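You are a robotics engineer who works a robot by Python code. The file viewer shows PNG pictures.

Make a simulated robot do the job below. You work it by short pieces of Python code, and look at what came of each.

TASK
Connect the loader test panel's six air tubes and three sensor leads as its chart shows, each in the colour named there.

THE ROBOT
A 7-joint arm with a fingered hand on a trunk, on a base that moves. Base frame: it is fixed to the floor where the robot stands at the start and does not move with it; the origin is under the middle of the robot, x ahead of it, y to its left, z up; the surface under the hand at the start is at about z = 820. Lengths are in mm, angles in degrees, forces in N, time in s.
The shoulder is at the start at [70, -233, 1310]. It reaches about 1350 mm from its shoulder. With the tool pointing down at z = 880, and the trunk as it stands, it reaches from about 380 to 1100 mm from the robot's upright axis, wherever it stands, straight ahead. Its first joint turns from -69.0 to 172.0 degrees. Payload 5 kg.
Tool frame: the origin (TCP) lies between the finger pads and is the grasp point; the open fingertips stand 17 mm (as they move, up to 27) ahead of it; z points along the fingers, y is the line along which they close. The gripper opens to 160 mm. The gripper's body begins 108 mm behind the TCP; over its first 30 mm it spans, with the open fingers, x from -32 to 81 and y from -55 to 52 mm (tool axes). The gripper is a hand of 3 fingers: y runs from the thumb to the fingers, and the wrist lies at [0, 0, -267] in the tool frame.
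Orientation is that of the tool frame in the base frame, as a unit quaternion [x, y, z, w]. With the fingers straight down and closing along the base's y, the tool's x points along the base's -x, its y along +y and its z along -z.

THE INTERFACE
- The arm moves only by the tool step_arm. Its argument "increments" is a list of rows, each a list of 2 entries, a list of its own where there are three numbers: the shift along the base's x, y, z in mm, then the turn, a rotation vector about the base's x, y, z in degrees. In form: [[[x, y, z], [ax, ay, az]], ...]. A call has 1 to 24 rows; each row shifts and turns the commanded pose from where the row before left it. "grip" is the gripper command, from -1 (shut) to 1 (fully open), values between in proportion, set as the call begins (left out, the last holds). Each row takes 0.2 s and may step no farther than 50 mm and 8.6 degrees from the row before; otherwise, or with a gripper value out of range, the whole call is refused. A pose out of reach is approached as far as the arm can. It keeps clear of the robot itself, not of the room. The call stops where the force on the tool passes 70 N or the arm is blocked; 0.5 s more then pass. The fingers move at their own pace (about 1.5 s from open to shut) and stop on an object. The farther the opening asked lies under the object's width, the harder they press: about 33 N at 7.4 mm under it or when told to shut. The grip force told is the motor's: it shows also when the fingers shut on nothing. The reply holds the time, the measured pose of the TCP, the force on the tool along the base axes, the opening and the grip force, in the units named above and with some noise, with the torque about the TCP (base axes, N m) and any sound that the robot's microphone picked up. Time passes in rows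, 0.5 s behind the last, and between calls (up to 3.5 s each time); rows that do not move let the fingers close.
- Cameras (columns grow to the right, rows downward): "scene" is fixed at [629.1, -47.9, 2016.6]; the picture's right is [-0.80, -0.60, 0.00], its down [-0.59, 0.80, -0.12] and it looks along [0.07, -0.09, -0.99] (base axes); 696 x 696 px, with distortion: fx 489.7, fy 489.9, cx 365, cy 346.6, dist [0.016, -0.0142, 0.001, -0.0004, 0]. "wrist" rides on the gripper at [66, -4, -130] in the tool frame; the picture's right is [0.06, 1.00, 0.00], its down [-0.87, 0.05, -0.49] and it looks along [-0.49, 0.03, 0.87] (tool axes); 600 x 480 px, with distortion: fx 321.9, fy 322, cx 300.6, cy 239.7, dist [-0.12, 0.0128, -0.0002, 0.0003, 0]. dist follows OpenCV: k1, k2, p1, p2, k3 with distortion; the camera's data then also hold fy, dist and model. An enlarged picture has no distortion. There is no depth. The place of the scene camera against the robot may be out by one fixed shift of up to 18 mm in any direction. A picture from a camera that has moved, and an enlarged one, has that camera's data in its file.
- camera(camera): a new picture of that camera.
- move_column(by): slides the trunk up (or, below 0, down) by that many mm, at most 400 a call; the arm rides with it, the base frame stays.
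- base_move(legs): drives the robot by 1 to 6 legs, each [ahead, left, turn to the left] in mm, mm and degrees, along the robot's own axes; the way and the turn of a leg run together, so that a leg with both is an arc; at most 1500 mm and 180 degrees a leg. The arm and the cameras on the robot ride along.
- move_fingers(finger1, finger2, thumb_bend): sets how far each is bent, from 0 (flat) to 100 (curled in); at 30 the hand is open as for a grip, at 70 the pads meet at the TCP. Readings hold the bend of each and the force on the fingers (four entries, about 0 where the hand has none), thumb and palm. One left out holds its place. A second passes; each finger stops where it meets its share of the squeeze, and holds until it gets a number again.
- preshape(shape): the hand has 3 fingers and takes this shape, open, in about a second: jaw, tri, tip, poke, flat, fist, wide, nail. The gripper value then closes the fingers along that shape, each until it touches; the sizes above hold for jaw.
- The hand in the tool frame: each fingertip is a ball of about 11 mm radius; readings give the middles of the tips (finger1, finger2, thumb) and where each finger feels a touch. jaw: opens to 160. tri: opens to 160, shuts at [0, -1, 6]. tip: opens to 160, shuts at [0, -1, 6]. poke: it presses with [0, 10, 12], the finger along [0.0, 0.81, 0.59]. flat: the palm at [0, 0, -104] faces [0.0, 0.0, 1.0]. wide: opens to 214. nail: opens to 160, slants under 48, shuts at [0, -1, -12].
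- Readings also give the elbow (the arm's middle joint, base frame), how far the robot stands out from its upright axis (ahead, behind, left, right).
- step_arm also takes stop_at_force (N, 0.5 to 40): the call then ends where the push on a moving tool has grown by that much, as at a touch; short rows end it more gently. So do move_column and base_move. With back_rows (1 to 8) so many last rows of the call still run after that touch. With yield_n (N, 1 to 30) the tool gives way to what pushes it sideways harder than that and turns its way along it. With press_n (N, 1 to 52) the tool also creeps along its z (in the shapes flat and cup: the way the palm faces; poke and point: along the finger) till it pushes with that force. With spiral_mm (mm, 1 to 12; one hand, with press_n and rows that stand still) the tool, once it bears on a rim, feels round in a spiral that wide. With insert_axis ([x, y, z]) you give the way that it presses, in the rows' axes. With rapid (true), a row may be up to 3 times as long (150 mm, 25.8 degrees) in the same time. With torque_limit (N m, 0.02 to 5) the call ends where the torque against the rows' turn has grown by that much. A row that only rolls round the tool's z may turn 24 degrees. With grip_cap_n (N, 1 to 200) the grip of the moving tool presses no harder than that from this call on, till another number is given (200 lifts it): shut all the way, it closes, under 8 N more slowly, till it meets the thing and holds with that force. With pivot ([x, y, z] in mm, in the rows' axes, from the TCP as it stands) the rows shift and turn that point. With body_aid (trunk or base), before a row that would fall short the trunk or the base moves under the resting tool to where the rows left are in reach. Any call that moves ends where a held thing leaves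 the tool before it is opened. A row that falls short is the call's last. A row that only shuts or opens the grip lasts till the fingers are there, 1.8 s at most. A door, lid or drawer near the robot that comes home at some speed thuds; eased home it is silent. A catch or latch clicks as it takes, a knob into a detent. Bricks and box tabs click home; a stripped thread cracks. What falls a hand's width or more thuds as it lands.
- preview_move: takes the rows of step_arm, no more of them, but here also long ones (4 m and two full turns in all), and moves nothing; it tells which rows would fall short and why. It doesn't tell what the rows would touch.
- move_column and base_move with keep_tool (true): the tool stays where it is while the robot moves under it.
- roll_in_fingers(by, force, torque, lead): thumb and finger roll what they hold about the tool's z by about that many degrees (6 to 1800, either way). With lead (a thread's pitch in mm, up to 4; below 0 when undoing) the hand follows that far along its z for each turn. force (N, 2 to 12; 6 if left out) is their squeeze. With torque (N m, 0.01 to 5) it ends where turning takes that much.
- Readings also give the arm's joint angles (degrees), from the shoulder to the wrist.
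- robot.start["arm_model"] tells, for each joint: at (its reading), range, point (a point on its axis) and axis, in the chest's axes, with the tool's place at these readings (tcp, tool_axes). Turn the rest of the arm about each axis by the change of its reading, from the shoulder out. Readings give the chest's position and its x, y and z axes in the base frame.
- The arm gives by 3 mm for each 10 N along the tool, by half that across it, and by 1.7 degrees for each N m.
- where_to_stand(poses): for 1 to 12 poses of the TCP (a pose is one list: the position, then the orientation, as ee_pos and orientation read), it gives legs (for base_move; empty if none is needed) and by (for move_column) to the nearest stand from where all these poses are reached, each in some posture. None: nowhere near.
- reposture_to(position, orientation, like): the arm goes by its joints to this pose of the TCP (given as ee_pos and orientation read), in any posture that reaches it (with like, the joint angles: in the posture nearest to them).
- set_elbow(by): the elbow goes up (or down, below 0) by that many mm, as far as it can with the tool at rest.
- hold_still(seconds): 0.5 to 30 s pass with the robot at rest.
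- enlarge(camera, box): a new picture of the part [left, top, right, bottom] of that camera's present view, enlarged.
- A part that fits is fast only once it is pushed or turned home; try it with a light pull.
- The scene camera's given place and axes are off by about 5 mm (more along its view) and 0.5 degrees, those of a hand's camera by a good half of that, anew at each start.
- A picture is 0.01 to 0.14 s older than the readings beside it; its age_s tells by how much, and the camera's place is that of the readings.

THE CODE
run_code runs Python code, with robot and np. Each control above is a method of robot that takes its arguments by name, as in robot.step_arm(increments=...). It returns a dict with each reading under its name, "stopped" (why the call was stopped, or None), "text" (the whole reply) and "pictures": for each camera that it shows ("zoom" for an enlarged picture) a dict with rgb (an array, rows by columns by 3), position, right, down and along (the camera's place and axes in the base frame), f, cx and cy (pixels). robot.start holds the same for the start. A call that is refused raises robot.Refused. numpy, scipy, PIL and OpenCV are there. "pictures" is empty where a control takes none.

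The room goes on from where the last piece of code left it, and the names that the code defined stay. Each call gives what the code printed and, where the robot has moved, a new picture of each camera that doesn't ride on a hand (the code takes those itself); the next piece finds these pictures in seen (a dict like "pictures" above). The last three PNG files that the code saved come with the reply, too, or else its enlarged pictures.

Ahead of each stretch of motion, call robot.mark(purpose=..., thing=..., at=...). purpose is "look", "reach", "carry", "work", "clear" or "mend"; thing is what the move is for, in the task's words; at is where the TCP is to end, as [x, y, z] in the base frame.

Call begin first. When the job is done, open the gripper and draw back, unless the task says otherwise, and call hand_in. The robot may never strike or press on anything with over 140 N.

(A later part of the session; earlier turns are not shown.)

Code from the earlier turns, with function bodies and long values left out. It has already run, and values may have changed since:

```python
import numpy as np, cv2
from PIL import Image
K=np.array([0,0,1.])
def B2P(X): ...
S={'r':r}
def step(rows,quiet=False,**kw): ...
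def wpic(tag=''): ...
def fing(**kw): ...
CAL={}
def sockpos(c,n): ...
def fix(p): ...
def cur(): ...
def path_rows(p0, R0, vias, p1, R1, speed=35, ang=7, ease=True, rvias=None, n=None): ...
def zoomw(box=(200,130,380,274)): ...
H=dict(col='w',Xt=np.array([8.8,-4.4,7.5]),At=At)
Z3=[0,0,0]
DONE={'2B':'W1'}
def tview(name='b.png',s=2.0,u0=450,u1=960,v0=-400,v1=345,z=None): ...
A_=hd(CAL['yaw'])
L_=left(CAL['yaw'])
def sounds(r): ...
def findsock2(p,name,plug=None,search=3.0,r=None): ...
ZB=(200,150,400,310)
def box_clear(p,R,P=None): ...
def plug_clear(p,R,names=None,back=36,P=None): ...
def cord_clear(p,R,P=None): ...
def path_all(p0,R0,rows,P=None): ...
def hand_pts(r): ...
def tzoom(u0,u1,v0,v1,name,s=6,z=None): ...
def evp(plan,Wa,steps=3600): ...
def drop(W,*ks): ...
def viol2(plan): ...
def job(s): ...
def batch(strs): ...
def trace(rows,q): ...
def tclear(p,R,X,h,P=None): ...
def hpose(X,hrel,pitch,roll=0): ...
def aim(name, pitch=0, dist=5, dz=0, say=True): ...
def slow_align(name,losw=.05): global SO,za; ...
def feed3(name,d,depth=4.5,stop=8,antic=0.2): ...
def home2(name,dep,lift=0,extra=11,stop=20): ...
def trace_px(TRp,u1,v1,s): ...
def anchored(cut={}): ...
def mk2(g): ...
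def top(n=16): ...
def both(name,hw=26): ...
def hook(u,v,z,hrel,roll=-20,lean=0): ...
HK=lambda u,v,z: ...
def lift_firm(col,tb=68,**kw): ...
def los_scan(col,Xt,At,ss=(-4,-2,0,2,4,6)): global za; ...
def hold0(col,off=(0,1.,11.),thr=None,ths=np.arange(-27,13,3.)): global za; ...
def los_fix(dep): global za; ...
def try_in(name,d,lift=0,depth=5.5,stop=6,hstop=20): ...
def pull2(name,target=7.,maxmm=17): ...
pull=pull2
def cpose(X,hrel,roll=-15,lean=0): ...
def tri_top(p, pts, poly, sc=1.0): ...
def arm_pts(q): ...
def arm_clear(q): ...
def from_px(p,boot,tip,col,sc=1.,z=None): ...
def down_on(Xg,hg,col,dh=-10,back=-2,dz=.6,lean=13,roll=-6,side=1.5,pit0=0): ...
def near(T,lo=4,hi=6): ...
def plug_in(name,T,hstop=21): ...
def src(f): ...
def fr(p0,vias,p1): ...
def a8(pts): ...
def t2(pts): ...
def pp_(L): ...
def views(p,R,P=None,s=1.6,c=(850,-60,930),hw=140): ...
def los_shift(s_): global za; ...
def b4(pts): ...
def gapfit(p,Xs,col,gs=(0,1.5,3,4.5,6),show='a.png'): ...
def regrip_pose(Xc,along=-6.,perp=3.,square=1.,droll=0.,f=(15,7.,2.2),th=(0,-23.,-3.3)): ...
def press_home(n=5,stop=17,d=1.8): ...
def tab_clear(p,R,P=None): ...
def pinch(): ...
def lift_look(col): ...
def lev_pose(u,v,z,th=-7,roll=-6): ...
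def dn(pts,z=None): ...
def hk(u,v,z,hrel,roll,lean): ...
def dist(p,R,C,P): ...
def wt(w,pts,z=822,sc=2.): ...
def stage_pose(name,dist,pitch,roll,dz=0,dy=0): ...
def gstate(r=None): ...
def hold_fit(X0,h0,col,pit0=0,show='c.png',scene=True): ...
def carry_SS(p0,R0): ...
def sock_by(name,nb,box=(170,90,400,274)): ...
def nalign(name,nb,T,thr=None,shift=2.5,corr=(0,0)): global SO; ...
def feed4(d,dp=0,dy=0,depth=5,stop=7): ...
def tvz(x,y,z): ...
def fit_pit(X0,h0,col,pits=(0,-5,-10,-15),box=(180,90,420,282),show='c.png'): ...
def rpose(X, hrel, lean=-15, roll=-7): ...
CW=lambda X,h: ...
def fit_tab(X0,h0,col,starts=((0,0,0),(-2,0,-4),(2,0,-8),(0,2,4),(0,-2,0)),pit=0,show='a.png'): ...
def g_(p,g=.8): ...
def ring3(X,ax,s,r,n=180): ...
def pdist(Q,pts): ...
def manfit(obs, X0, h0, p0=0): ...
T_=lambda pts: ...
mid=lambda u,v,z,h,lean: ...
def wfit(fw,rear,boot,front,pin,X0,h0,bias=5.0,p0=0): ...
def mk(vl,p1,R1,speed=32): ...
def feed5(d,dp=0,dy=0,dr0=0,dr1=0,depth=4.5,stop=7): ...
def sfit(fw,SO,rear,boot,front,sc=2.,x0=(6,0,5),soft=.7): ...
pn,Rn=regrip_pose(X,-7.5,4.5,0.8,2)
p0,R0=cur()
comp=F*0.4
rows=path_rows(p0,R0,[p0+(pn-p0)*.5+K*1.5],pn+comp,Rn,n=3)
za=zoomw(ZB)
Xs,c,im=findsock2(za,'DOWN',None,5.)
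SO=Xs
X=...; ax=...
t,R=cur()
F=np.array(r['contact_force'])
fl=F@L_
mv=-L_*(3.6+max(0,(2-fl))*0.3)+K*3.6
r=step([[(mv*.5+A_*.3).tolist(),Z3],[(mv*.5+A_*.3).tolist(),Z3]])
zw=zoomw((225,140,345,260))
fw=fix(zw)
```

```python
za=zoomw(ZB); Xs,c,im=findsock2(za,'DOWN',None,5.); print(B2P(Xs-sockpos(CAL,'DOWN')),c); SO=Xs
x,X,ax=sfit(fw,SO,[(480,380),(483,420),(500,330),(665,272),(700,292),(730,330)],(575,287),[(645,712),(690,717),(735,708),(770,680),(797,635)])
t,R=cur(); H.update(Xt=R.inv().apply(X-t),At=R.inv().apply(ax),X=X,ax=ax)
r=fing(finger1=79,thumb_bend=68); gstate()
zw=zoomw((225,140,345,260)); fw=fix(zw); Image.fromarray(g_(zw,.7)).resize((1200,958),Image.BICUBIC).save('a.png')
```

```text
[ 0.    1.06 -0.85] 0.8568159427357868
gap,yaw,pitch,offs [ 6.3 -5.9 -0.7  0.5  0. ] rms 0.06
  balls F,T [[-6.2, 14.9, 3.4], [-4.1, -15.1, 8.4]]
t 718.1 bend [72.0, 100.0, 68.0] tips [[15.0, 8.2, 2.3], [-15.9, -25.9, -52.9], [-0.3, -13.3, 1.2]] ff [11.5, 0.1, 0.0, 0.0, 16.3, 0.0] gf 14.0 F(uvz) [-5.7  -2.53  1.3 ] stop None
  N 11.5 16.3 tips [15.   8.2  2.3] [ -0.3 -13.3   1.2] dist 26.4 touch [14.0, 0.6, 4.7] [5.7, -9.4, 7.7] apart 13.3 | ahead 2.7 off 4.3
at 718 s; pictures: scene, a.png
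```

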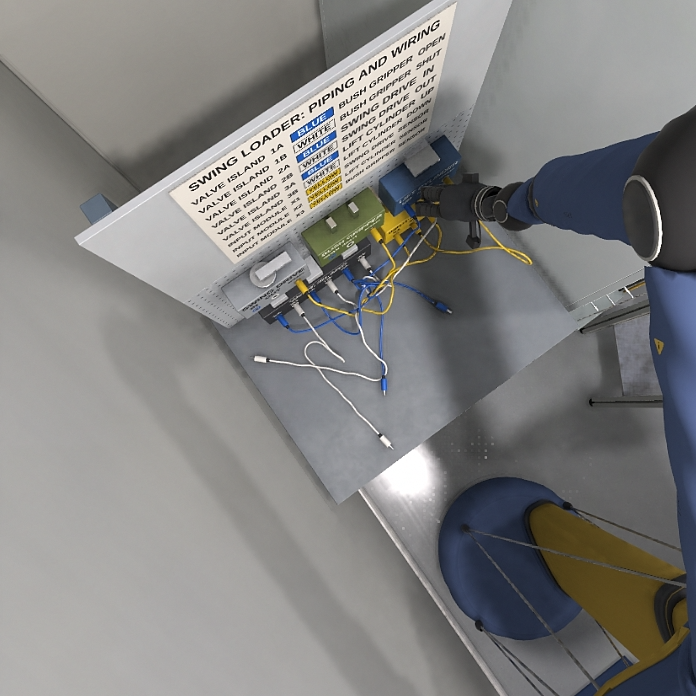

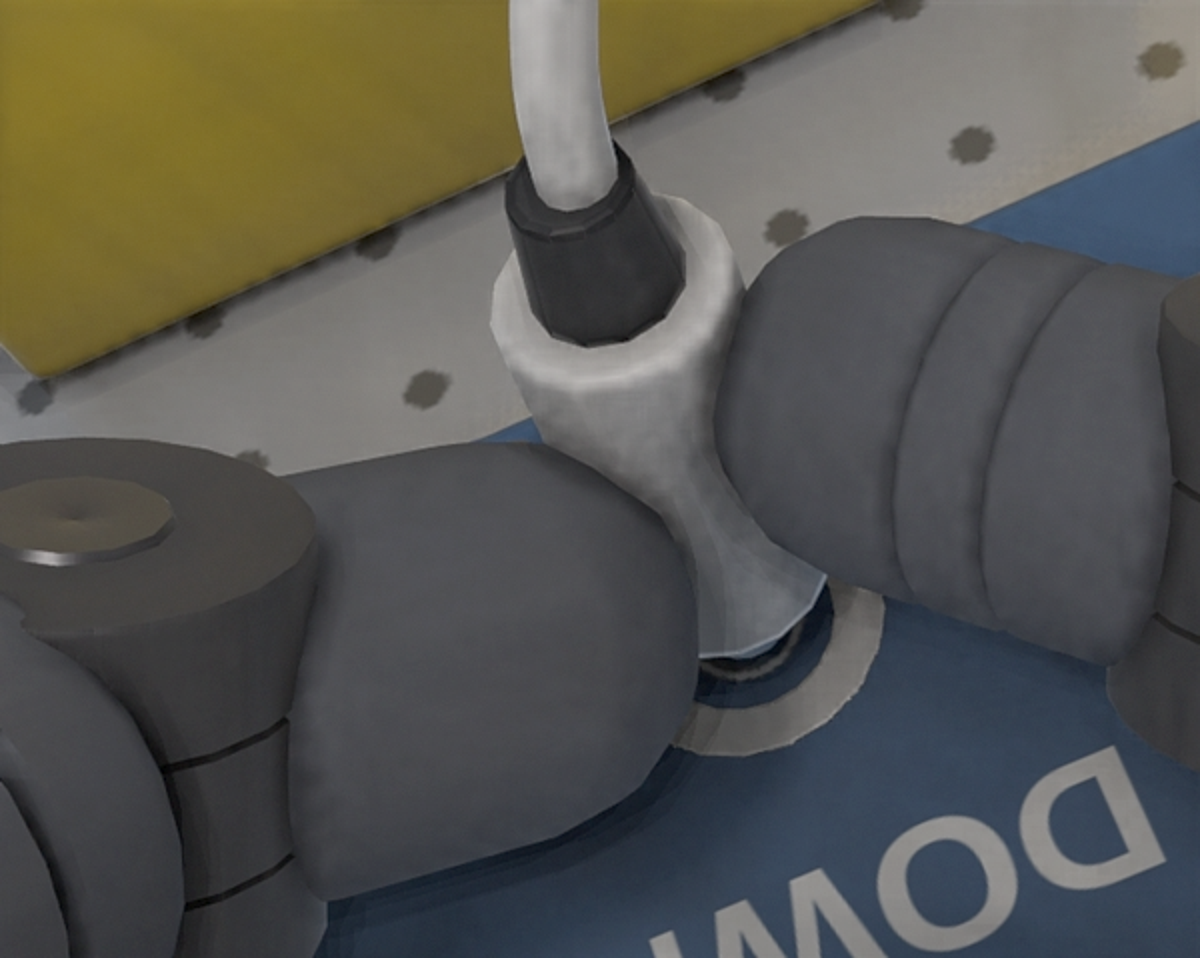

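```python
za=zoomw(ZB); Xs,c,im=findsock2(za,'DOWN',None,5.); print(B2P(Xs-sockpos(CAL,'DOWN')),c); SO=Xs
x,X,ax=sfit(fw,SO,[(491,318),(495,285),(510,258),(680,197),(715,220),(735,255)],(570,188),[(700,658),(740,655),(780,637),(812,605),(825,578)])
t,R=cur(); H.update(Xt=R.inv().apply(X-t),At=R.inv().apply(ax),X=X,ax=ax); gstate(); Pc=hand_pts(S['r'])
print(box_clear(t,R,Pc),plug_clear(t,R,P=Pc),box_clear(t+A_*6+K*3-L_*3,R,Pc),plug_clear(t+A_*6+K*3-L_*3,R,P=Pc))
```

```text
[ 0.   -0.28 -1.05] 0.7264780670881856
gap,yaw,pitch,offs [ 6.  -3.8  5.3  0.3 -0.4] rms 0.07
  balls F,T [[-6.5, 12.5, 8.6], [-0.4, -13.5, 9.8]]
  N 11.5 16.3 tips [15.   8.2  2.3] [ -0.3 -13.3   1.2] dist 26.4 touch [14.0, 0.6, 4.7] [5.7, -9.4, 7.7] apart 13.3 | ahead 3.5 off 9.6
(12.6, 'thtip') {'UP': (10.8, 'f1d'), 'LS': (10.8, 'thmid')} (6.6, 'thtip') {'UP': (11.8, 'f1d'), 'LS': (9.0, 'thmid')}
at 718 s; pictures: 1965_zoom.png
```

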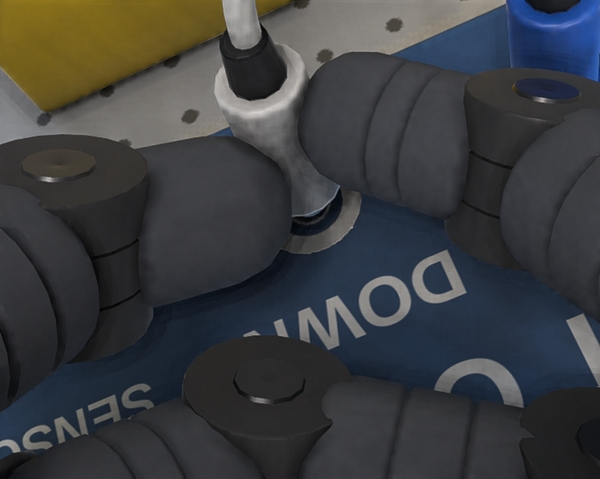

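```python
t0=cur()[0]; mv=-L_*3.0+K*2.4
rows=[[(mv*.55+A_*.3).tolist(),Z3],[(mv*.45+A_*1.2).tolist(),Z3]]+[[(A_*1.9).tolist(),Z3]]*6
r=step(rows,stop_at_force=13); print(B2P(cur()[0]-t0).round(1),sounds(r)); gstate()
zw=zoomw((225,140,345,260)); fw=fix(zw); Image.fromarray(g_(zw,.7)).resize((1200,958),Image.BICUBIC).save('a.png')
```

```text
t 720.2 P [ 899.24 -211.58 1036.8 ] F(uvz) [-2.2   2.66  1.8 ] M [0.05, 0.0, -0.06] open 11.1 gf 16.5 J [14.2, 118.1, -120.4, 99.9, 31.4, -14.6, 94.8] stop: stopped in row 8: the force on the tool changed by as much as was asked; the commanded pose now lies on the row's line, as far along as the tool got
[6.  0.3 0.6] []
  N 15.6 17.1 tips [14.4  7.9  1.1] [ -0.3 -13.3   1.2] dist 25.8 touch [11.3, 0.9, 8.8] [6.0, -10.7, 9.7] apart 12.8 | ahead 3.6 off 10.2
at 720 s; pictures: scene, a.png
```

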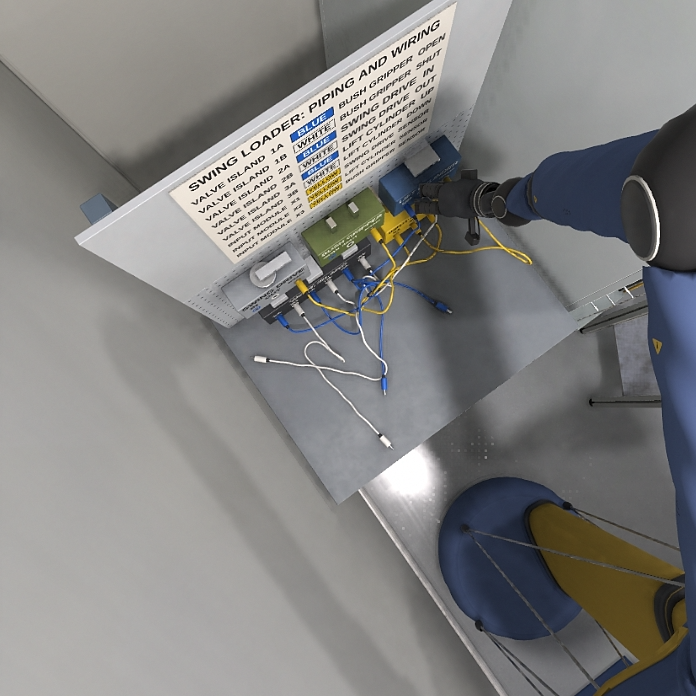

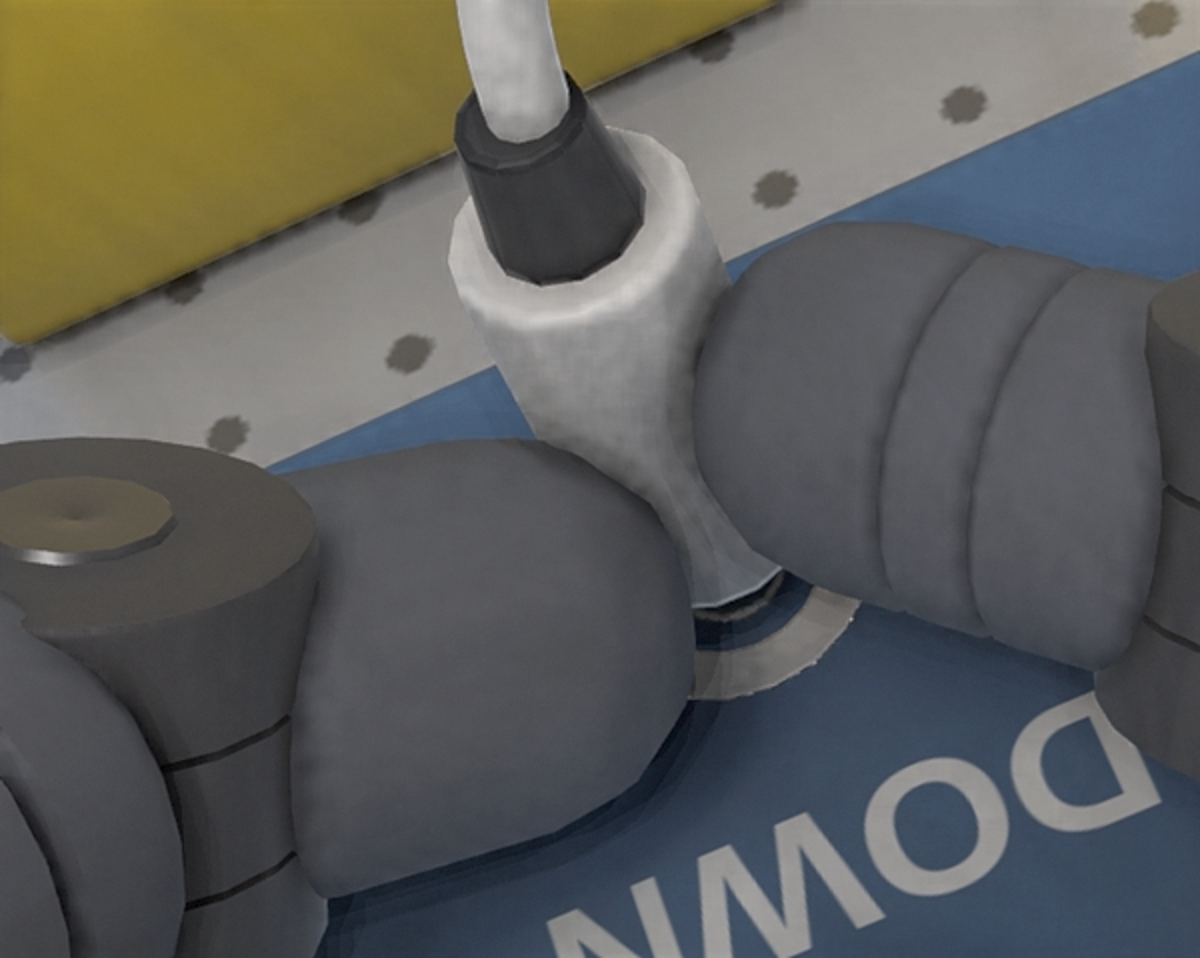

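```python
za=zoomw(ZB); Xs,c,im=findsock2(za,'DOWN',None,5.); print(B2P(Xs-sockpos(CAL,'DOWN')),c); SO=Xs
x,X,ax=sfit(fw,SO,[(448,255),(453,222),(468,198),(610,127),(645,135),(682,160)],(521,120),[(695,607),(720,606),(750,594),(780,570)])
t,R=cur(); H.update(Xt=R.inv().apply(X-t),At=R.inv().apply(ax),X=X,ax=ax); gstate(); Pc=hand_pts(S['r'])
print(box_clear(t,R,Pc),plug_clear(t,R,P=Pc)); print(S['r']['text'])
w=wpic(); Image.fromarray(g_(w)).resize((1000,800)).save('c.png')
```

```text
[ 0.    1.03 -1.66] 0.418081723842174
gap,yaw,pitch,offs [ 4.5 -1.5  5.7  0.1 -0.6] rms 0.09
  balls F,T [[-1.7, 11.9, 11.2], [3.7, -13.5, 11.2]]
  N 15.6 17.1 tips [14.4  7.9  1.1] [ -0.3 -13.3   1.2] dist 25.8 touch [11.3, 0.9, 8.8] [6.0, -10.7, 9.7] apart 12.8 | ahead -1.0 off 11.2
(6.6, 'thtip') {'UP': (8.5, 'f1d'), 'LS': (9.5, 'thmid')}
clock: 720.2
ee_pos: [794.0, -472.2, 1036.8]
orientation: [0.336, 0.889, 0.075, 0.303]
contact_force: [-1.3, 3.2, 1.8]
moment: [0.05, 0.0, -0.06]
opening: 11.1
grip_force: 16.5
shape: fingers
bend: [72.0, 100.0, 68.0]
finger forces: [15.6, 0.1, 0.1, 0.0, 17.1, 0.0]
fingertips: [[14.4, 7.9, 1.1], [-15.9, -25.9, -52.9], [-0.3, -13.3, 1.2]]
touch: [[11.3, 0.9, 8.8], -, [6.0, -10.7, 9.7]]
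joint angles: [14.2, 118.1, -120.4, 99.9, 31.4, -14.6, 94.8]
elbow: [520.8, -279.7, 1723.8]
joints allow a turn about the tool's z of: [120.0, -280.0]
trunk travel left (down, up): [-892.0, 48.0]
robot x, y, heading: [-137.2, 61.4, 63.1]
stands out: [280.0, 280.0, 280.0, 1092.0]
chest position: [-130.1, 57.7, 1502.1]
chest axes: [[0.4543, 0.8908, 0.0], [-0.8908, 0.4543, 0.0066], [0.0059, -0.003, 1.0]]
stops so far: 1
stopped in row 8: the force on the tool changed by as much as was asked; the commanded pose now lies on the row's line, as far along as the tool got
at 720 s; pictures: c.png
```

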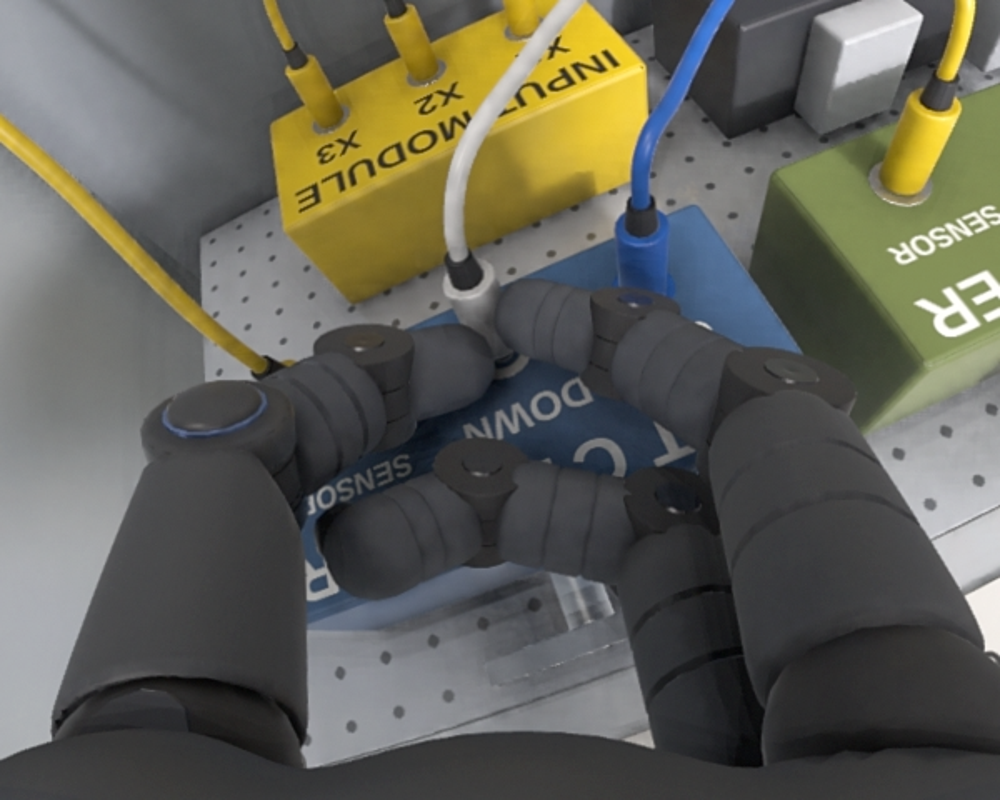

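```python
robot.mark(purpose='mend',thing='regrip the half-seated white plug at DOWN behind its shoulder',at=(cur()[0]-A_*26-K*10).tolist())
r=fing(finger1=69,thumb_bend=58)
zw=zoomw((225,130,345,250)); fw=fix(zw); Image.fromarray(g_(zw,.7)).resize((1200,958),Image.BICUBIC).save('a.png')
```

```text
t 721.6 bend [69.0, 100.0, 51.0] tips [[14.2, 13.0, 6.1], [-15.9, -25.9, -52.9], [-0.4, -31.2, -8.1]] ff [0.2, 0.1, 0.0, 0.0, 0.1, 0.0] gf 0.4 F(uvz) [ 0.05 -0.82  0.4 ] stop None
at 722 s; pictures: scene, a.png
```

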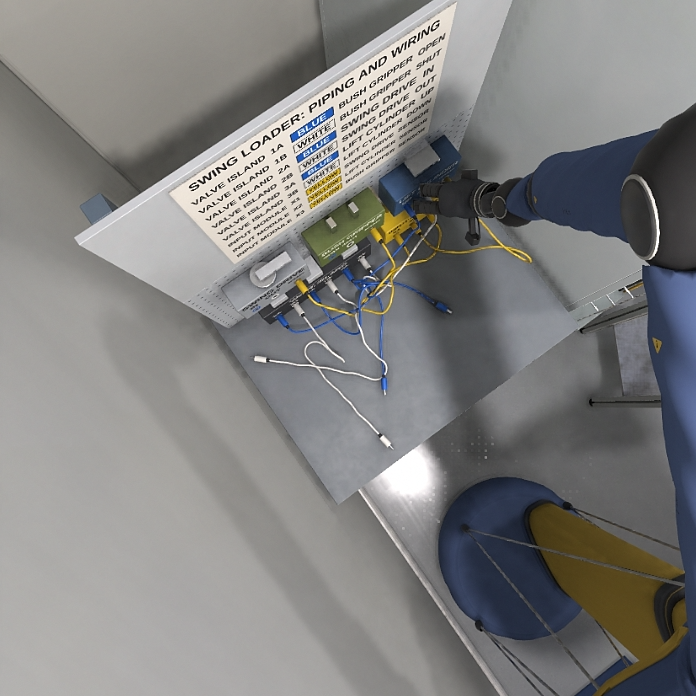

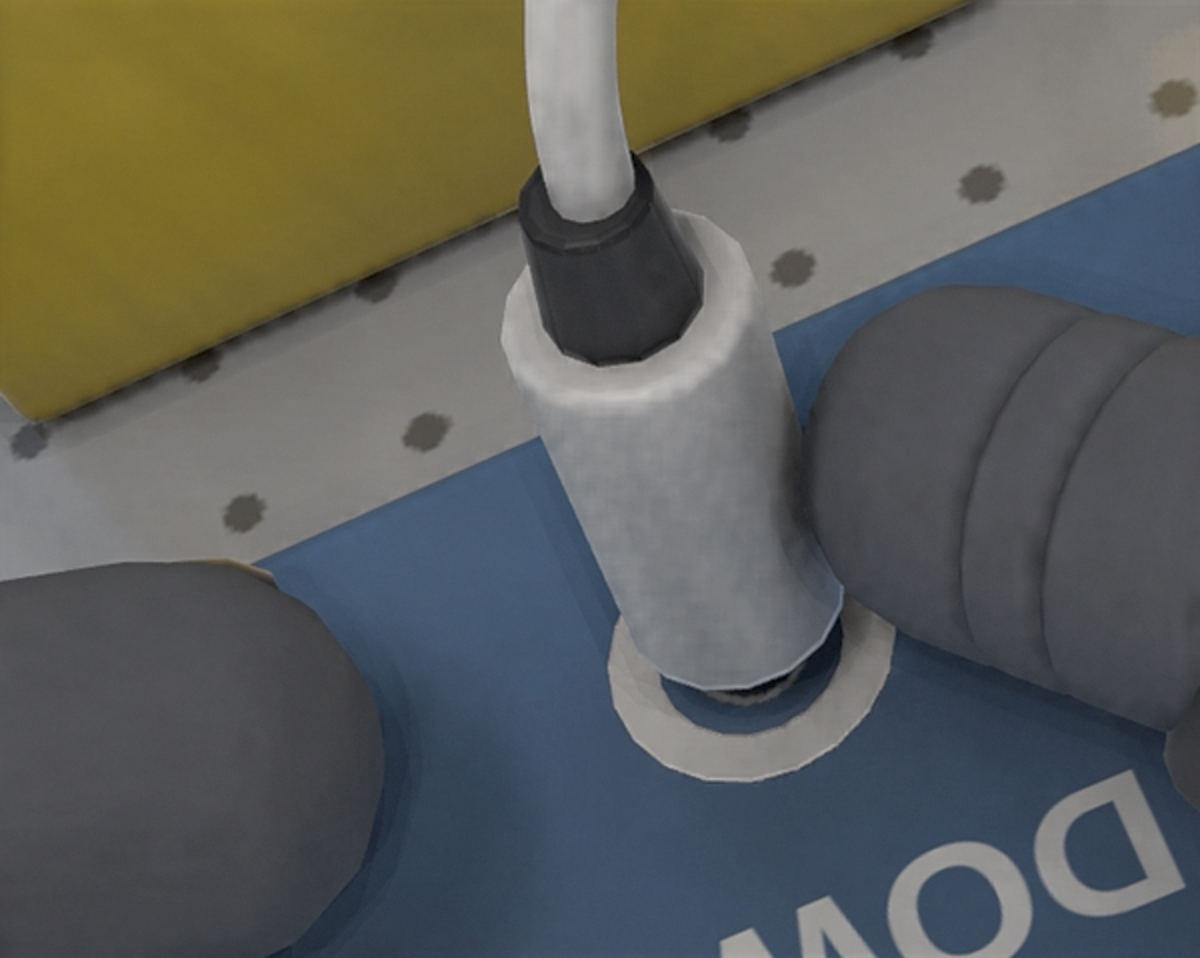

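```python
za=zoomw(ZB); Xs,c,im=findsock2(za,'DOWN',None,5.); print(B2P(Xs-sockpos(CAL,'DOWN')),c); SO=Xs
x,X,ax=sfit(fw,SO,[(501,335),(508,298),(525,270),(678,210),(708,220),(740,248)],(585,200),[(640,648),(665,673),(705,688),(750,688),(800,667),(828,632),(843,600)])
t,R=cur(); Pop=hand_pts(S['r'])
for sq in (1,0):
    pn,Rn=regrip_pose(X-ax*24.5,0,4.5,sq,0,f=(15,2,-.5),th=(0,-16.5,-3.5)); ft=pn+Rn.apply(np.array(S['r']['fingertips']))[[0,2]]-X
    print('   open balls',np.round([ft@ax,ft@np.cross(K,ax),ft@np.cross(ax,np.cross(K,ax))],1).T.tolist(),plug_clear(pn,Rn,P=Pop),cord_clear(pn,Rn,Pop))
```

```text
[ 0.    0.83 -1.1 ] 1.02171280471467
gap,yaw,pitch,offs [ 4.2 -3.5  4.6  0.5 -0.8] rms 0.11
  balls F,T [[1.5, 14.8, 8.1], [-6.0, -32.6, 11.9]]
square by -9.5 move [-20.    7.7  -8.4] [array([-0.1, 12.5,  2.6]), array([  0.1, -11.2,   6.3])] (22.4, 'f2m') {'UP': (3.7, 'f1d'), 'LS': (19.6, 'thd')} {'LS': (18, 'thd'), 'UP': (6, 'f1d')}
   open balls [[-16.4, 21.8, 1.0], [-31.6, -24.1, 5.6]] {'UP': (0.4, 'f1tip'), 'LS': (16.8, 'thd')} {'LS': (8, 'thd'), 'UP': (4, 'f1d')}
square by -9.5 move [-20.3   9.2  -8.6] [array([-2. , 12.4,  2.7]), array([  2. , -11. ,   6.2])] (23.9, 'f2m') {'UP': (7.7, 'f1tip'), 'LS': (14.0, 'thd')} {'LS': (14, 'thd'), 'UP': (9, 'f1d')}
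   open balls [[-20.0, 22.8, 1.0], [-27.4, -25.0, 5.5]] {'UP': (1.8, 'f1tip'), 'LS': (8.8, 'thd')} {'LS': (3, 'thd'), 'UP': (5, 'f1tip')}
at 722 s; pictures: 1981_zoom.png
```

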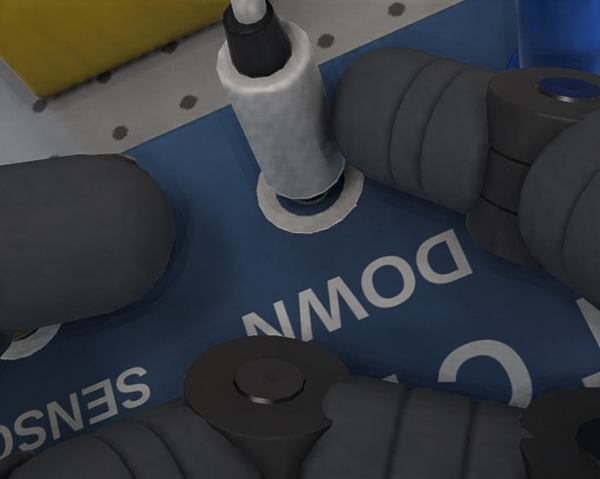

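```python
pn,Rn=regrip_pose(X-ax*24.0,0,4.5,0.7,5,f=(15,2,-.5),th=(0,-16.5,-3.5)); pn=pn-L_*1.0
p0,R0=cur(); rows=path_rows(p0,R0,[p0+(pn-p0)*.45+K*3+L_*1],pn,Rn,n=4); path_all(p0,R0,rows,Pop)
r=step(rows,stop_at_force=6); print(B2P(cur()[0]-pn),r['finger forces'])
zw=zoomw((235,170,375,282)); fw=fix(zw); Image.fromarray(g_(zw,.7)).resize((1200,958),Image.BICUBIC).save('a.png')
```

```text
square by -9.5 move [-19.6   7.3  -8.2] [array([-0.7, 12.3,  3.7]), array([  0.7, -11.7,   5.3])] (22.9, 'f2m') {'UP': (7.2, 'f1d'), 'LS': (16.9, 'thd')} {'LS': (14, 'thd'), 'UP': (10, 'f1d')}
0 [ 895. -210. 1036.] box (10.0, 'f1d') wall 101 tab 199 {'UP': (7.7, 'f1tip'), 'LS': (1.5, 'thd')} {'LS': (1, 'thd'), 'UP': (16, 'f1d')}
1 [ 888. -207. 1035.] box (15.4, 'f1d') wall 104 tab 198 {'UP': (5.2, 'f1tip'), 'LS': (2.5, 'thd')} {'LS': (3, 'thd'), 'UP': (13, 'f1d')}
2 [ 882. -206. 1030.] box (20.3, 'f1d') wall 105 tab 193 {'UP': (5.0, 'f1tip'), 'LS': (10.6, 'thd')} {'LS': (3, 'thd'), 'UP': (10, 'f1d')}
3 [ 880. -205. 1028.] box (22.1, 'f1d') wall 106 tab 191 {'UP': (4.1, 'f1tip'), 'LS': (14.2, 'thd')} {'LS': (3, 'thd'), 'UP': (8, 'f1d')}
t 723.3 P [ 877.23 -205.94 1028.6 ] F(uvz) [-0.18  0.57  0.4 ] M [-0.02, 0.03, -0.01] open 33.3 gf 0.1 J [16.9, 118.2, -122.0, 103.0, 32.0, -18.9, 99.9] stop: None
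[-0.16 -0.42  0.14] [0.0, 0.0, 0.0, 0.0, 0.0, 0.1]
at 723 s; pictures: scene, a.png
```

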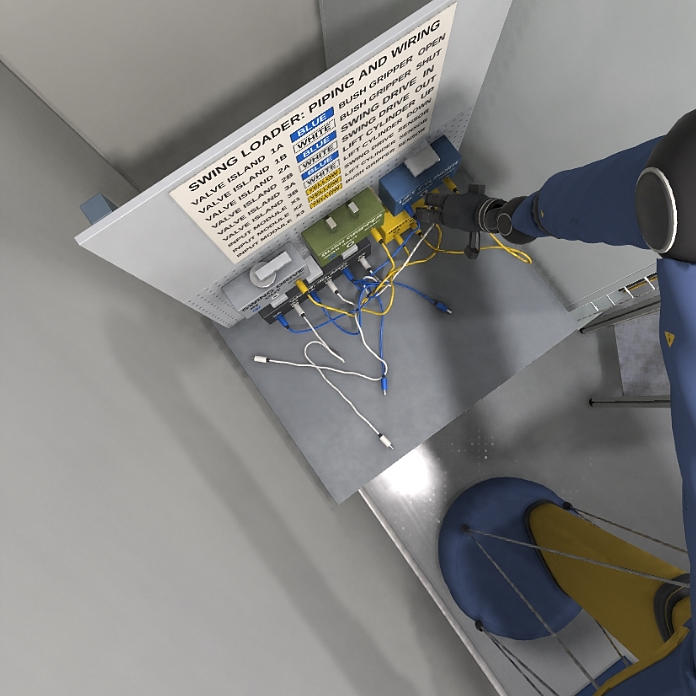

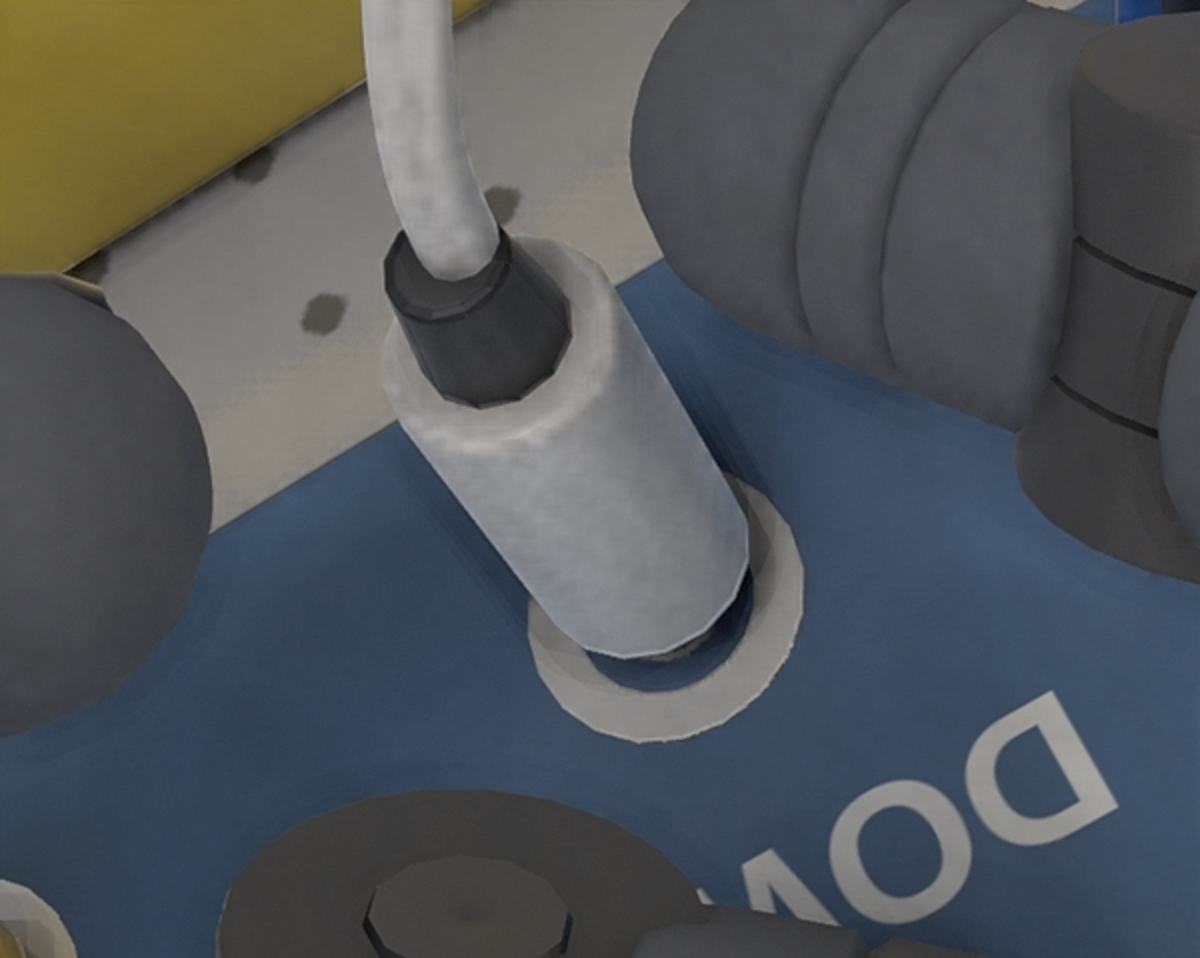

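```python
za=zoomw(ZB); Xs,c,im=findsock2(za,'DOWN',None,5.); print(B2P(Xs-sockpos(CAL,'DOWN')),c); SO=Xs
x,X,ax=sfit(fw,SO,[(382,370),(386,338),(395,408),(520,235),(555,240),(595,262)],(447,265),[(560,628),(590,651),(630,658),(675,650),(712,627),(738,593),(749,550)])
t,R=cur(); H.update(Xt=R.inv().apply(X-t),At=R.inv().apply(ax),X=X,ax=ax)
r=fing(finger1=77,thumb_bend=65); gstate()
zw=zoomw((235,170,375,282)); fw=fix(zw); Image.fromarray(g_(zw,.7)).resize((1200,958),Image.BICUBIC).save('a.png')
```

```text
[ 0.    1.03 -0.9 ] 1.1316267363574797
gap,yaw,pitch,offs [ 3.8 -4.5  5.   0.4 -0.9] rms 0.1
  balls F,T [[-18.4, 21.4, 0.3], [-31.1, -24.7, 1.9]]
t 724.5 bend [73.0, 100.0, 66.0] tips [[15.3, 4.0, 0.6], [-15.9, -25.9, -52.9], [0.1, -12.7, -2.5]] ff [9.8, 0.0, 0.0, 0.0, 17.9, 0.1] gf 14.3 F(uvz) [-5.35 -4.31 -0.3 ] stop None
  N 9.8 17.9 tips [15.3  4.   0.6] [  0.1 -12.7  -2.5] dist 22.8 touch [9.7, -2.8, 2.4] [0.5, -7.7, 3.5] apart 10.5 | ahead 22.6 off 5.0
at 725 s; pictures: scene, a.png
```

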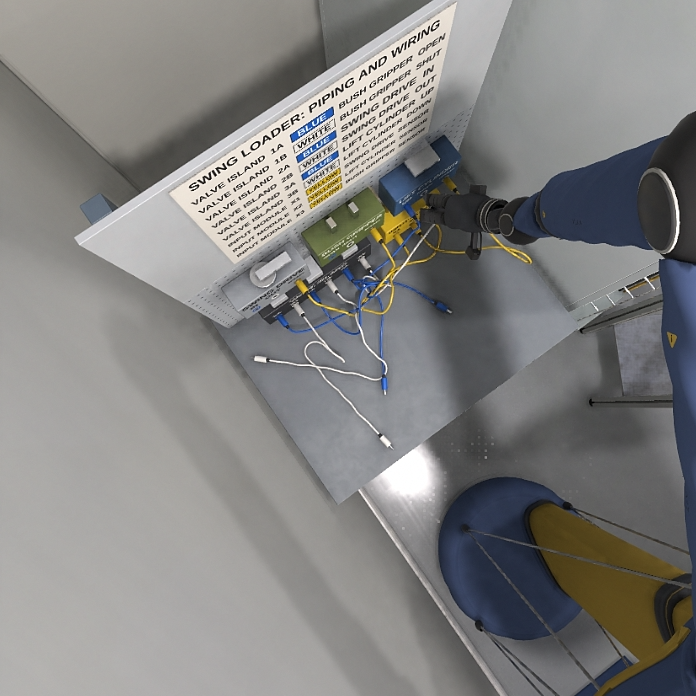

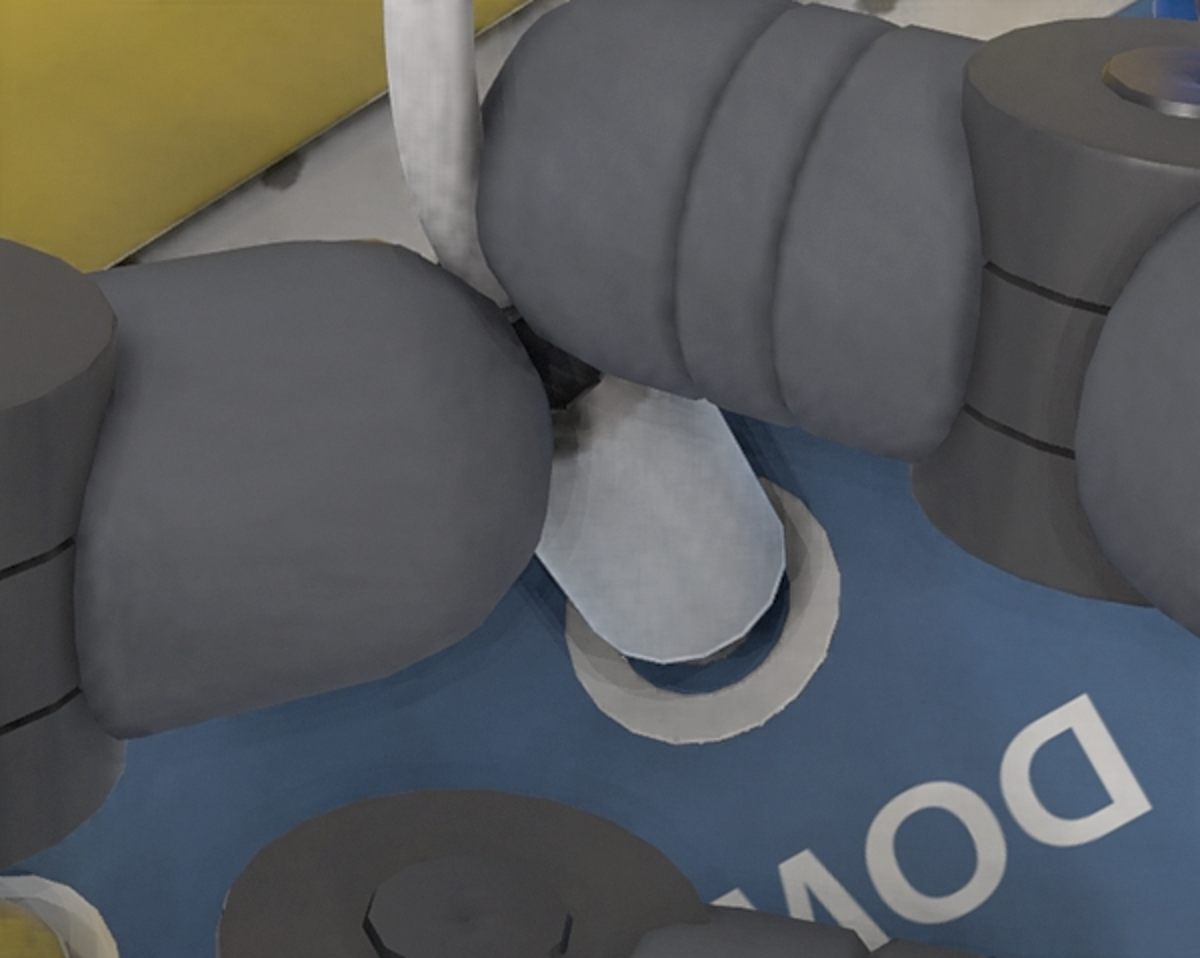

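```python
robot.mark(purpose='work',thing='push white air tube home into LIFT CYLINDER DOWN',at=(cur()[0]+A_*6-L_*3+K*2).tolist())
t0=cur()[0]; mv=-L_*5.0+K*2.3
r=step([[(mv*.55).tolist(),Z3],[(mv*.45+A_*.5).tolist(),Z3]]); gstate(); print(sounds(r))
zw=zoomw((235,170,375,282)); fw=fix(zw); Image.fromarray(g_(zw,.7)).resize((900,718),Image.BICUBIC).save('b.png')
F=B2P(r['contact_force'])
if abs(F[1]-2)<2.5 and abs(F[2]+1)<2.5:
    r=step([[(A_*1.8).tolist(),Z3]]*8,stop_at_force=20); print(B2P(cur()[0]-t0).round(1),sounds(r)); gstate()
    zw=zoomw((235,170,375,282)); fw=fix(zw); Image.fromarray(g_(zw,.7)).resize((900,718),Image.BICUBIC).save('a.png')
```

```text
t 725.2 P [ 877.23 -209.93 1030.2 ] F(uvz) [-8.39  1.65 -3.1 ] M [0.06, 0.05, -0.12] open 8.4 gf 13.4 J [16.9, 118.3, -122.5, 102.8, 32.4, -18.4, 100.0] stop: None
  N 11.0 16.1 tips [15.1  3.4 -0.2] [  0.  -14.2  -2.9] dist 23.3 touch [11.2, -3.5, 1.7] [3.0, -7.5, 4.6] apart 9.6 | ahead 23.1 off 5.1
[]
t 727.3 P [ 885.48 -209.84 1031.  ] F(uvz) [-21.65   2.82  -0.1 ] M [0.05, 0.13, -0.12] open 8.4 gf 15.3 J [16.9, 118.0, -122.0, 101.3, 31.4, -17.0, 101.2] stop: None
[ 7.5 -2.   3.9] ['heard: snap']
  N 12.5 17.7 tips [14.9  1.  -2.4] [  0.2 -15.9  -3.9] dist 22.4 touch [9.4, -3.5, 0.7] [2.2, -8.5, 2.0] apart 8.9 | ahead 24.7 off 6.0
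at 727 s; pictures: scene, b.png, a.png
```

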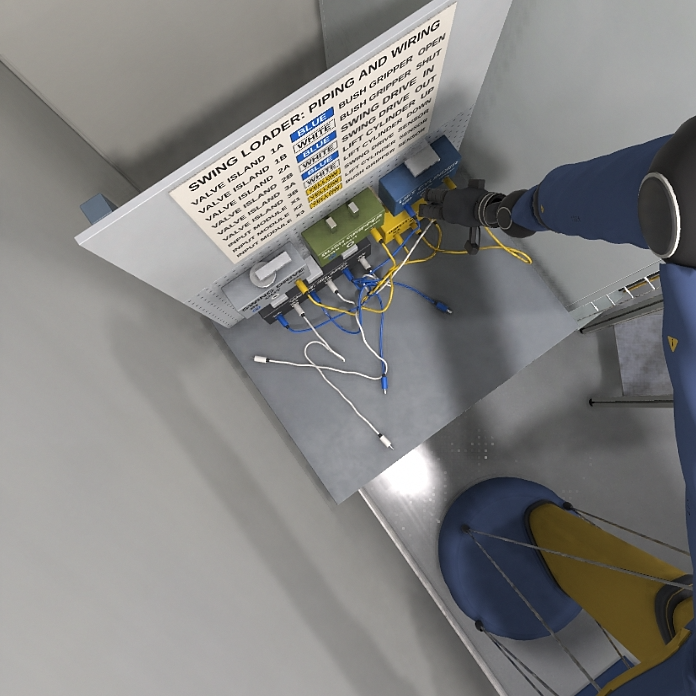

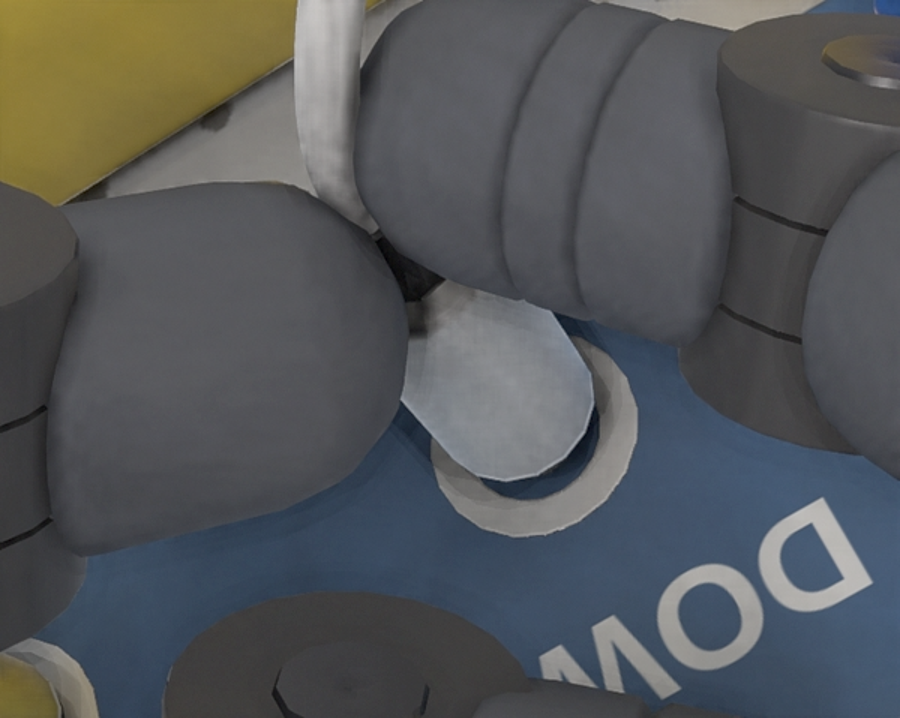

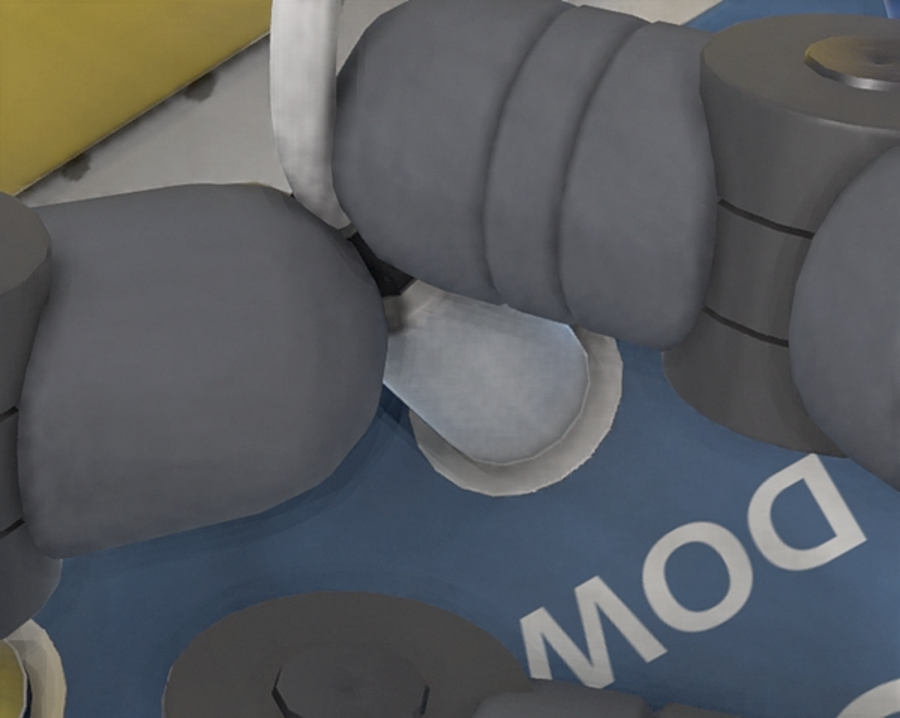

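```python
F=pull('DOWN',target=6.5); gstate(); DONE['DOWN']='W3'
tview('b.png')
```

```text
pull 14.6 mm -> 5.7 N [] ff [15.0, 0.0, 0.0, 0.1, 19.7, 0.0] None
  N 15.0 19.7 tips [14.9  4.5 -1.3] [  0.3 -13.5  -3.8] dist 23.3 touch [10.7, -1.0, 0.6] [3.0, -7.8, 4.1] apart 10.9 | ahead 23.4 off 6.2
at 729 s; pictures: scene, c.png, b.png
```

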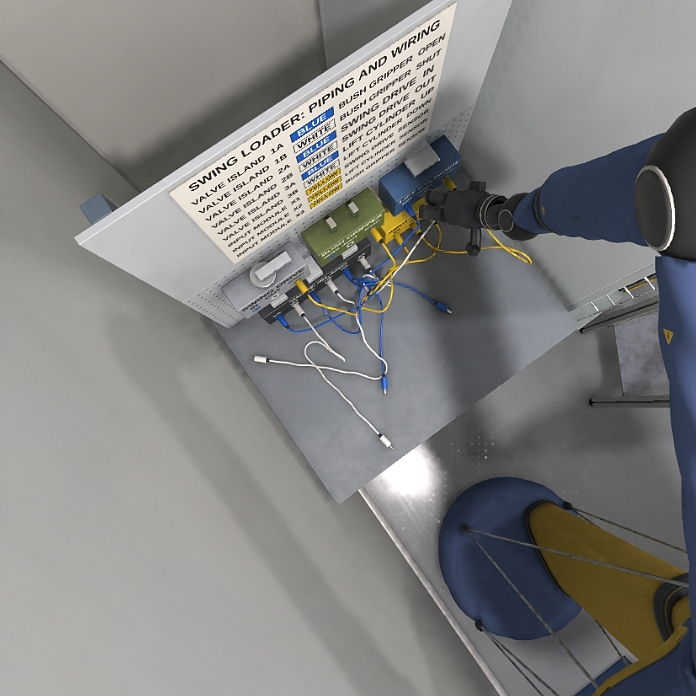

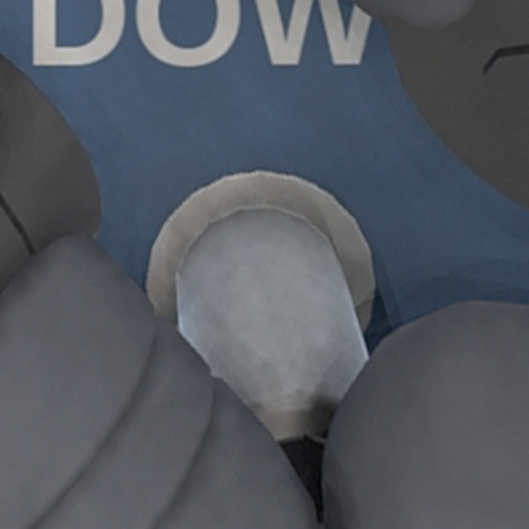

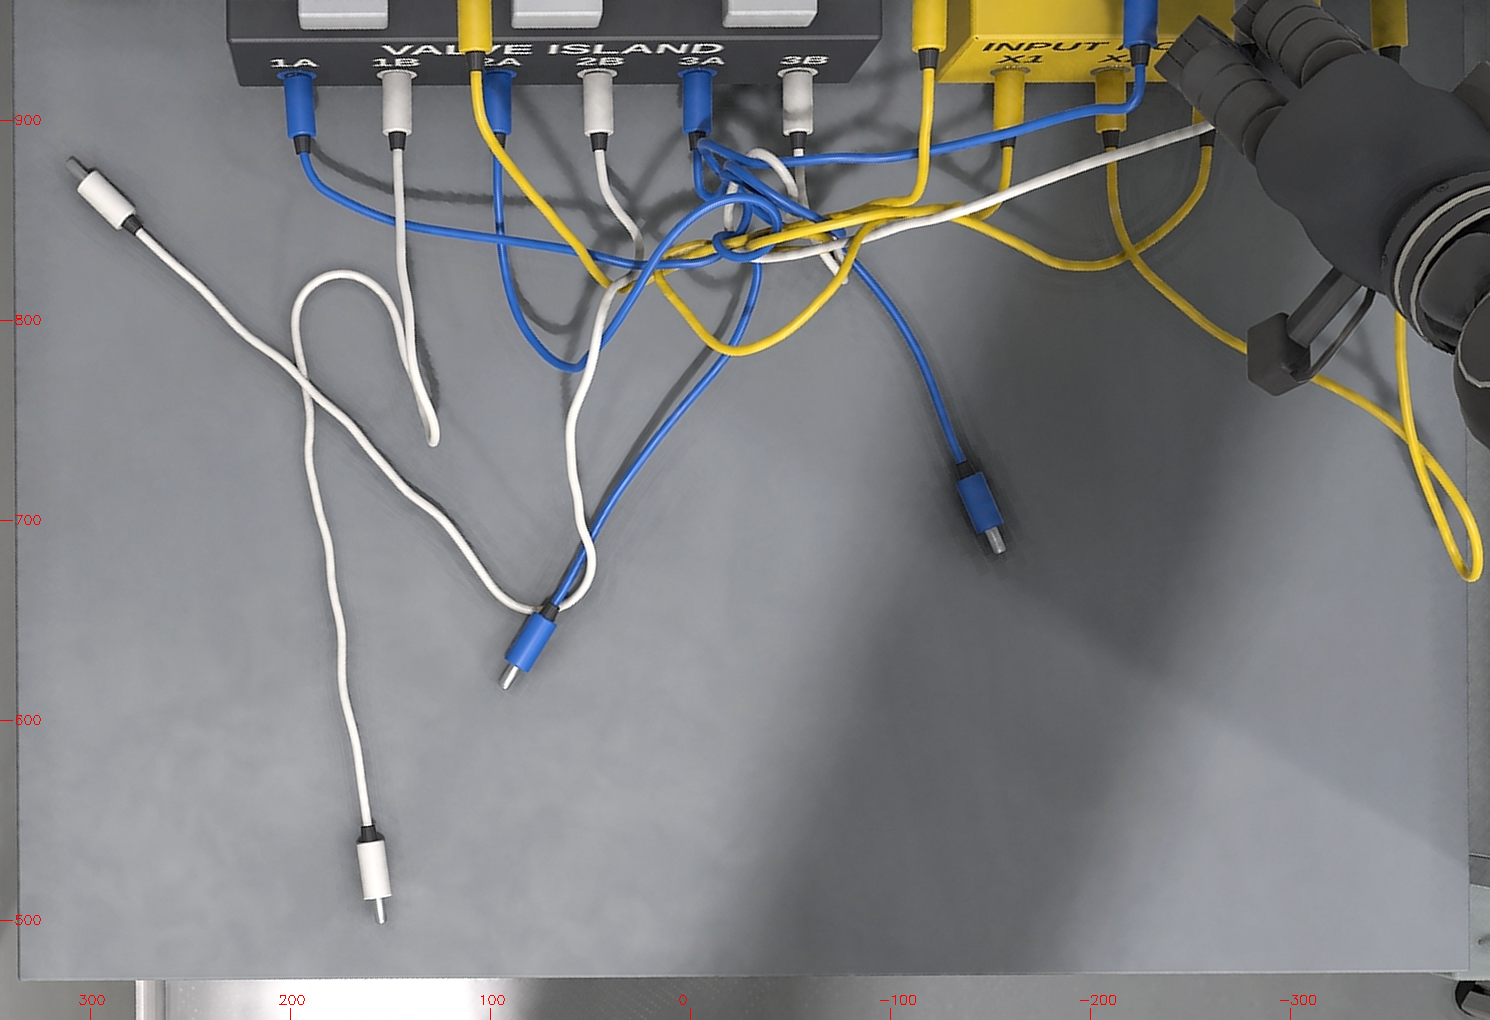

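```python
im=tzoom(750,900,-150,70,'a.png',s=6.5,z=890)
im=tzoom(790,880,-85,25,'b.png',s=12,z=890)
w=wpic(); Image.fromarray(g_(w)).resize((1000,800)).save('c.png')
```

```text
at 729 s; pictures: a.png, b.png, c.png
```

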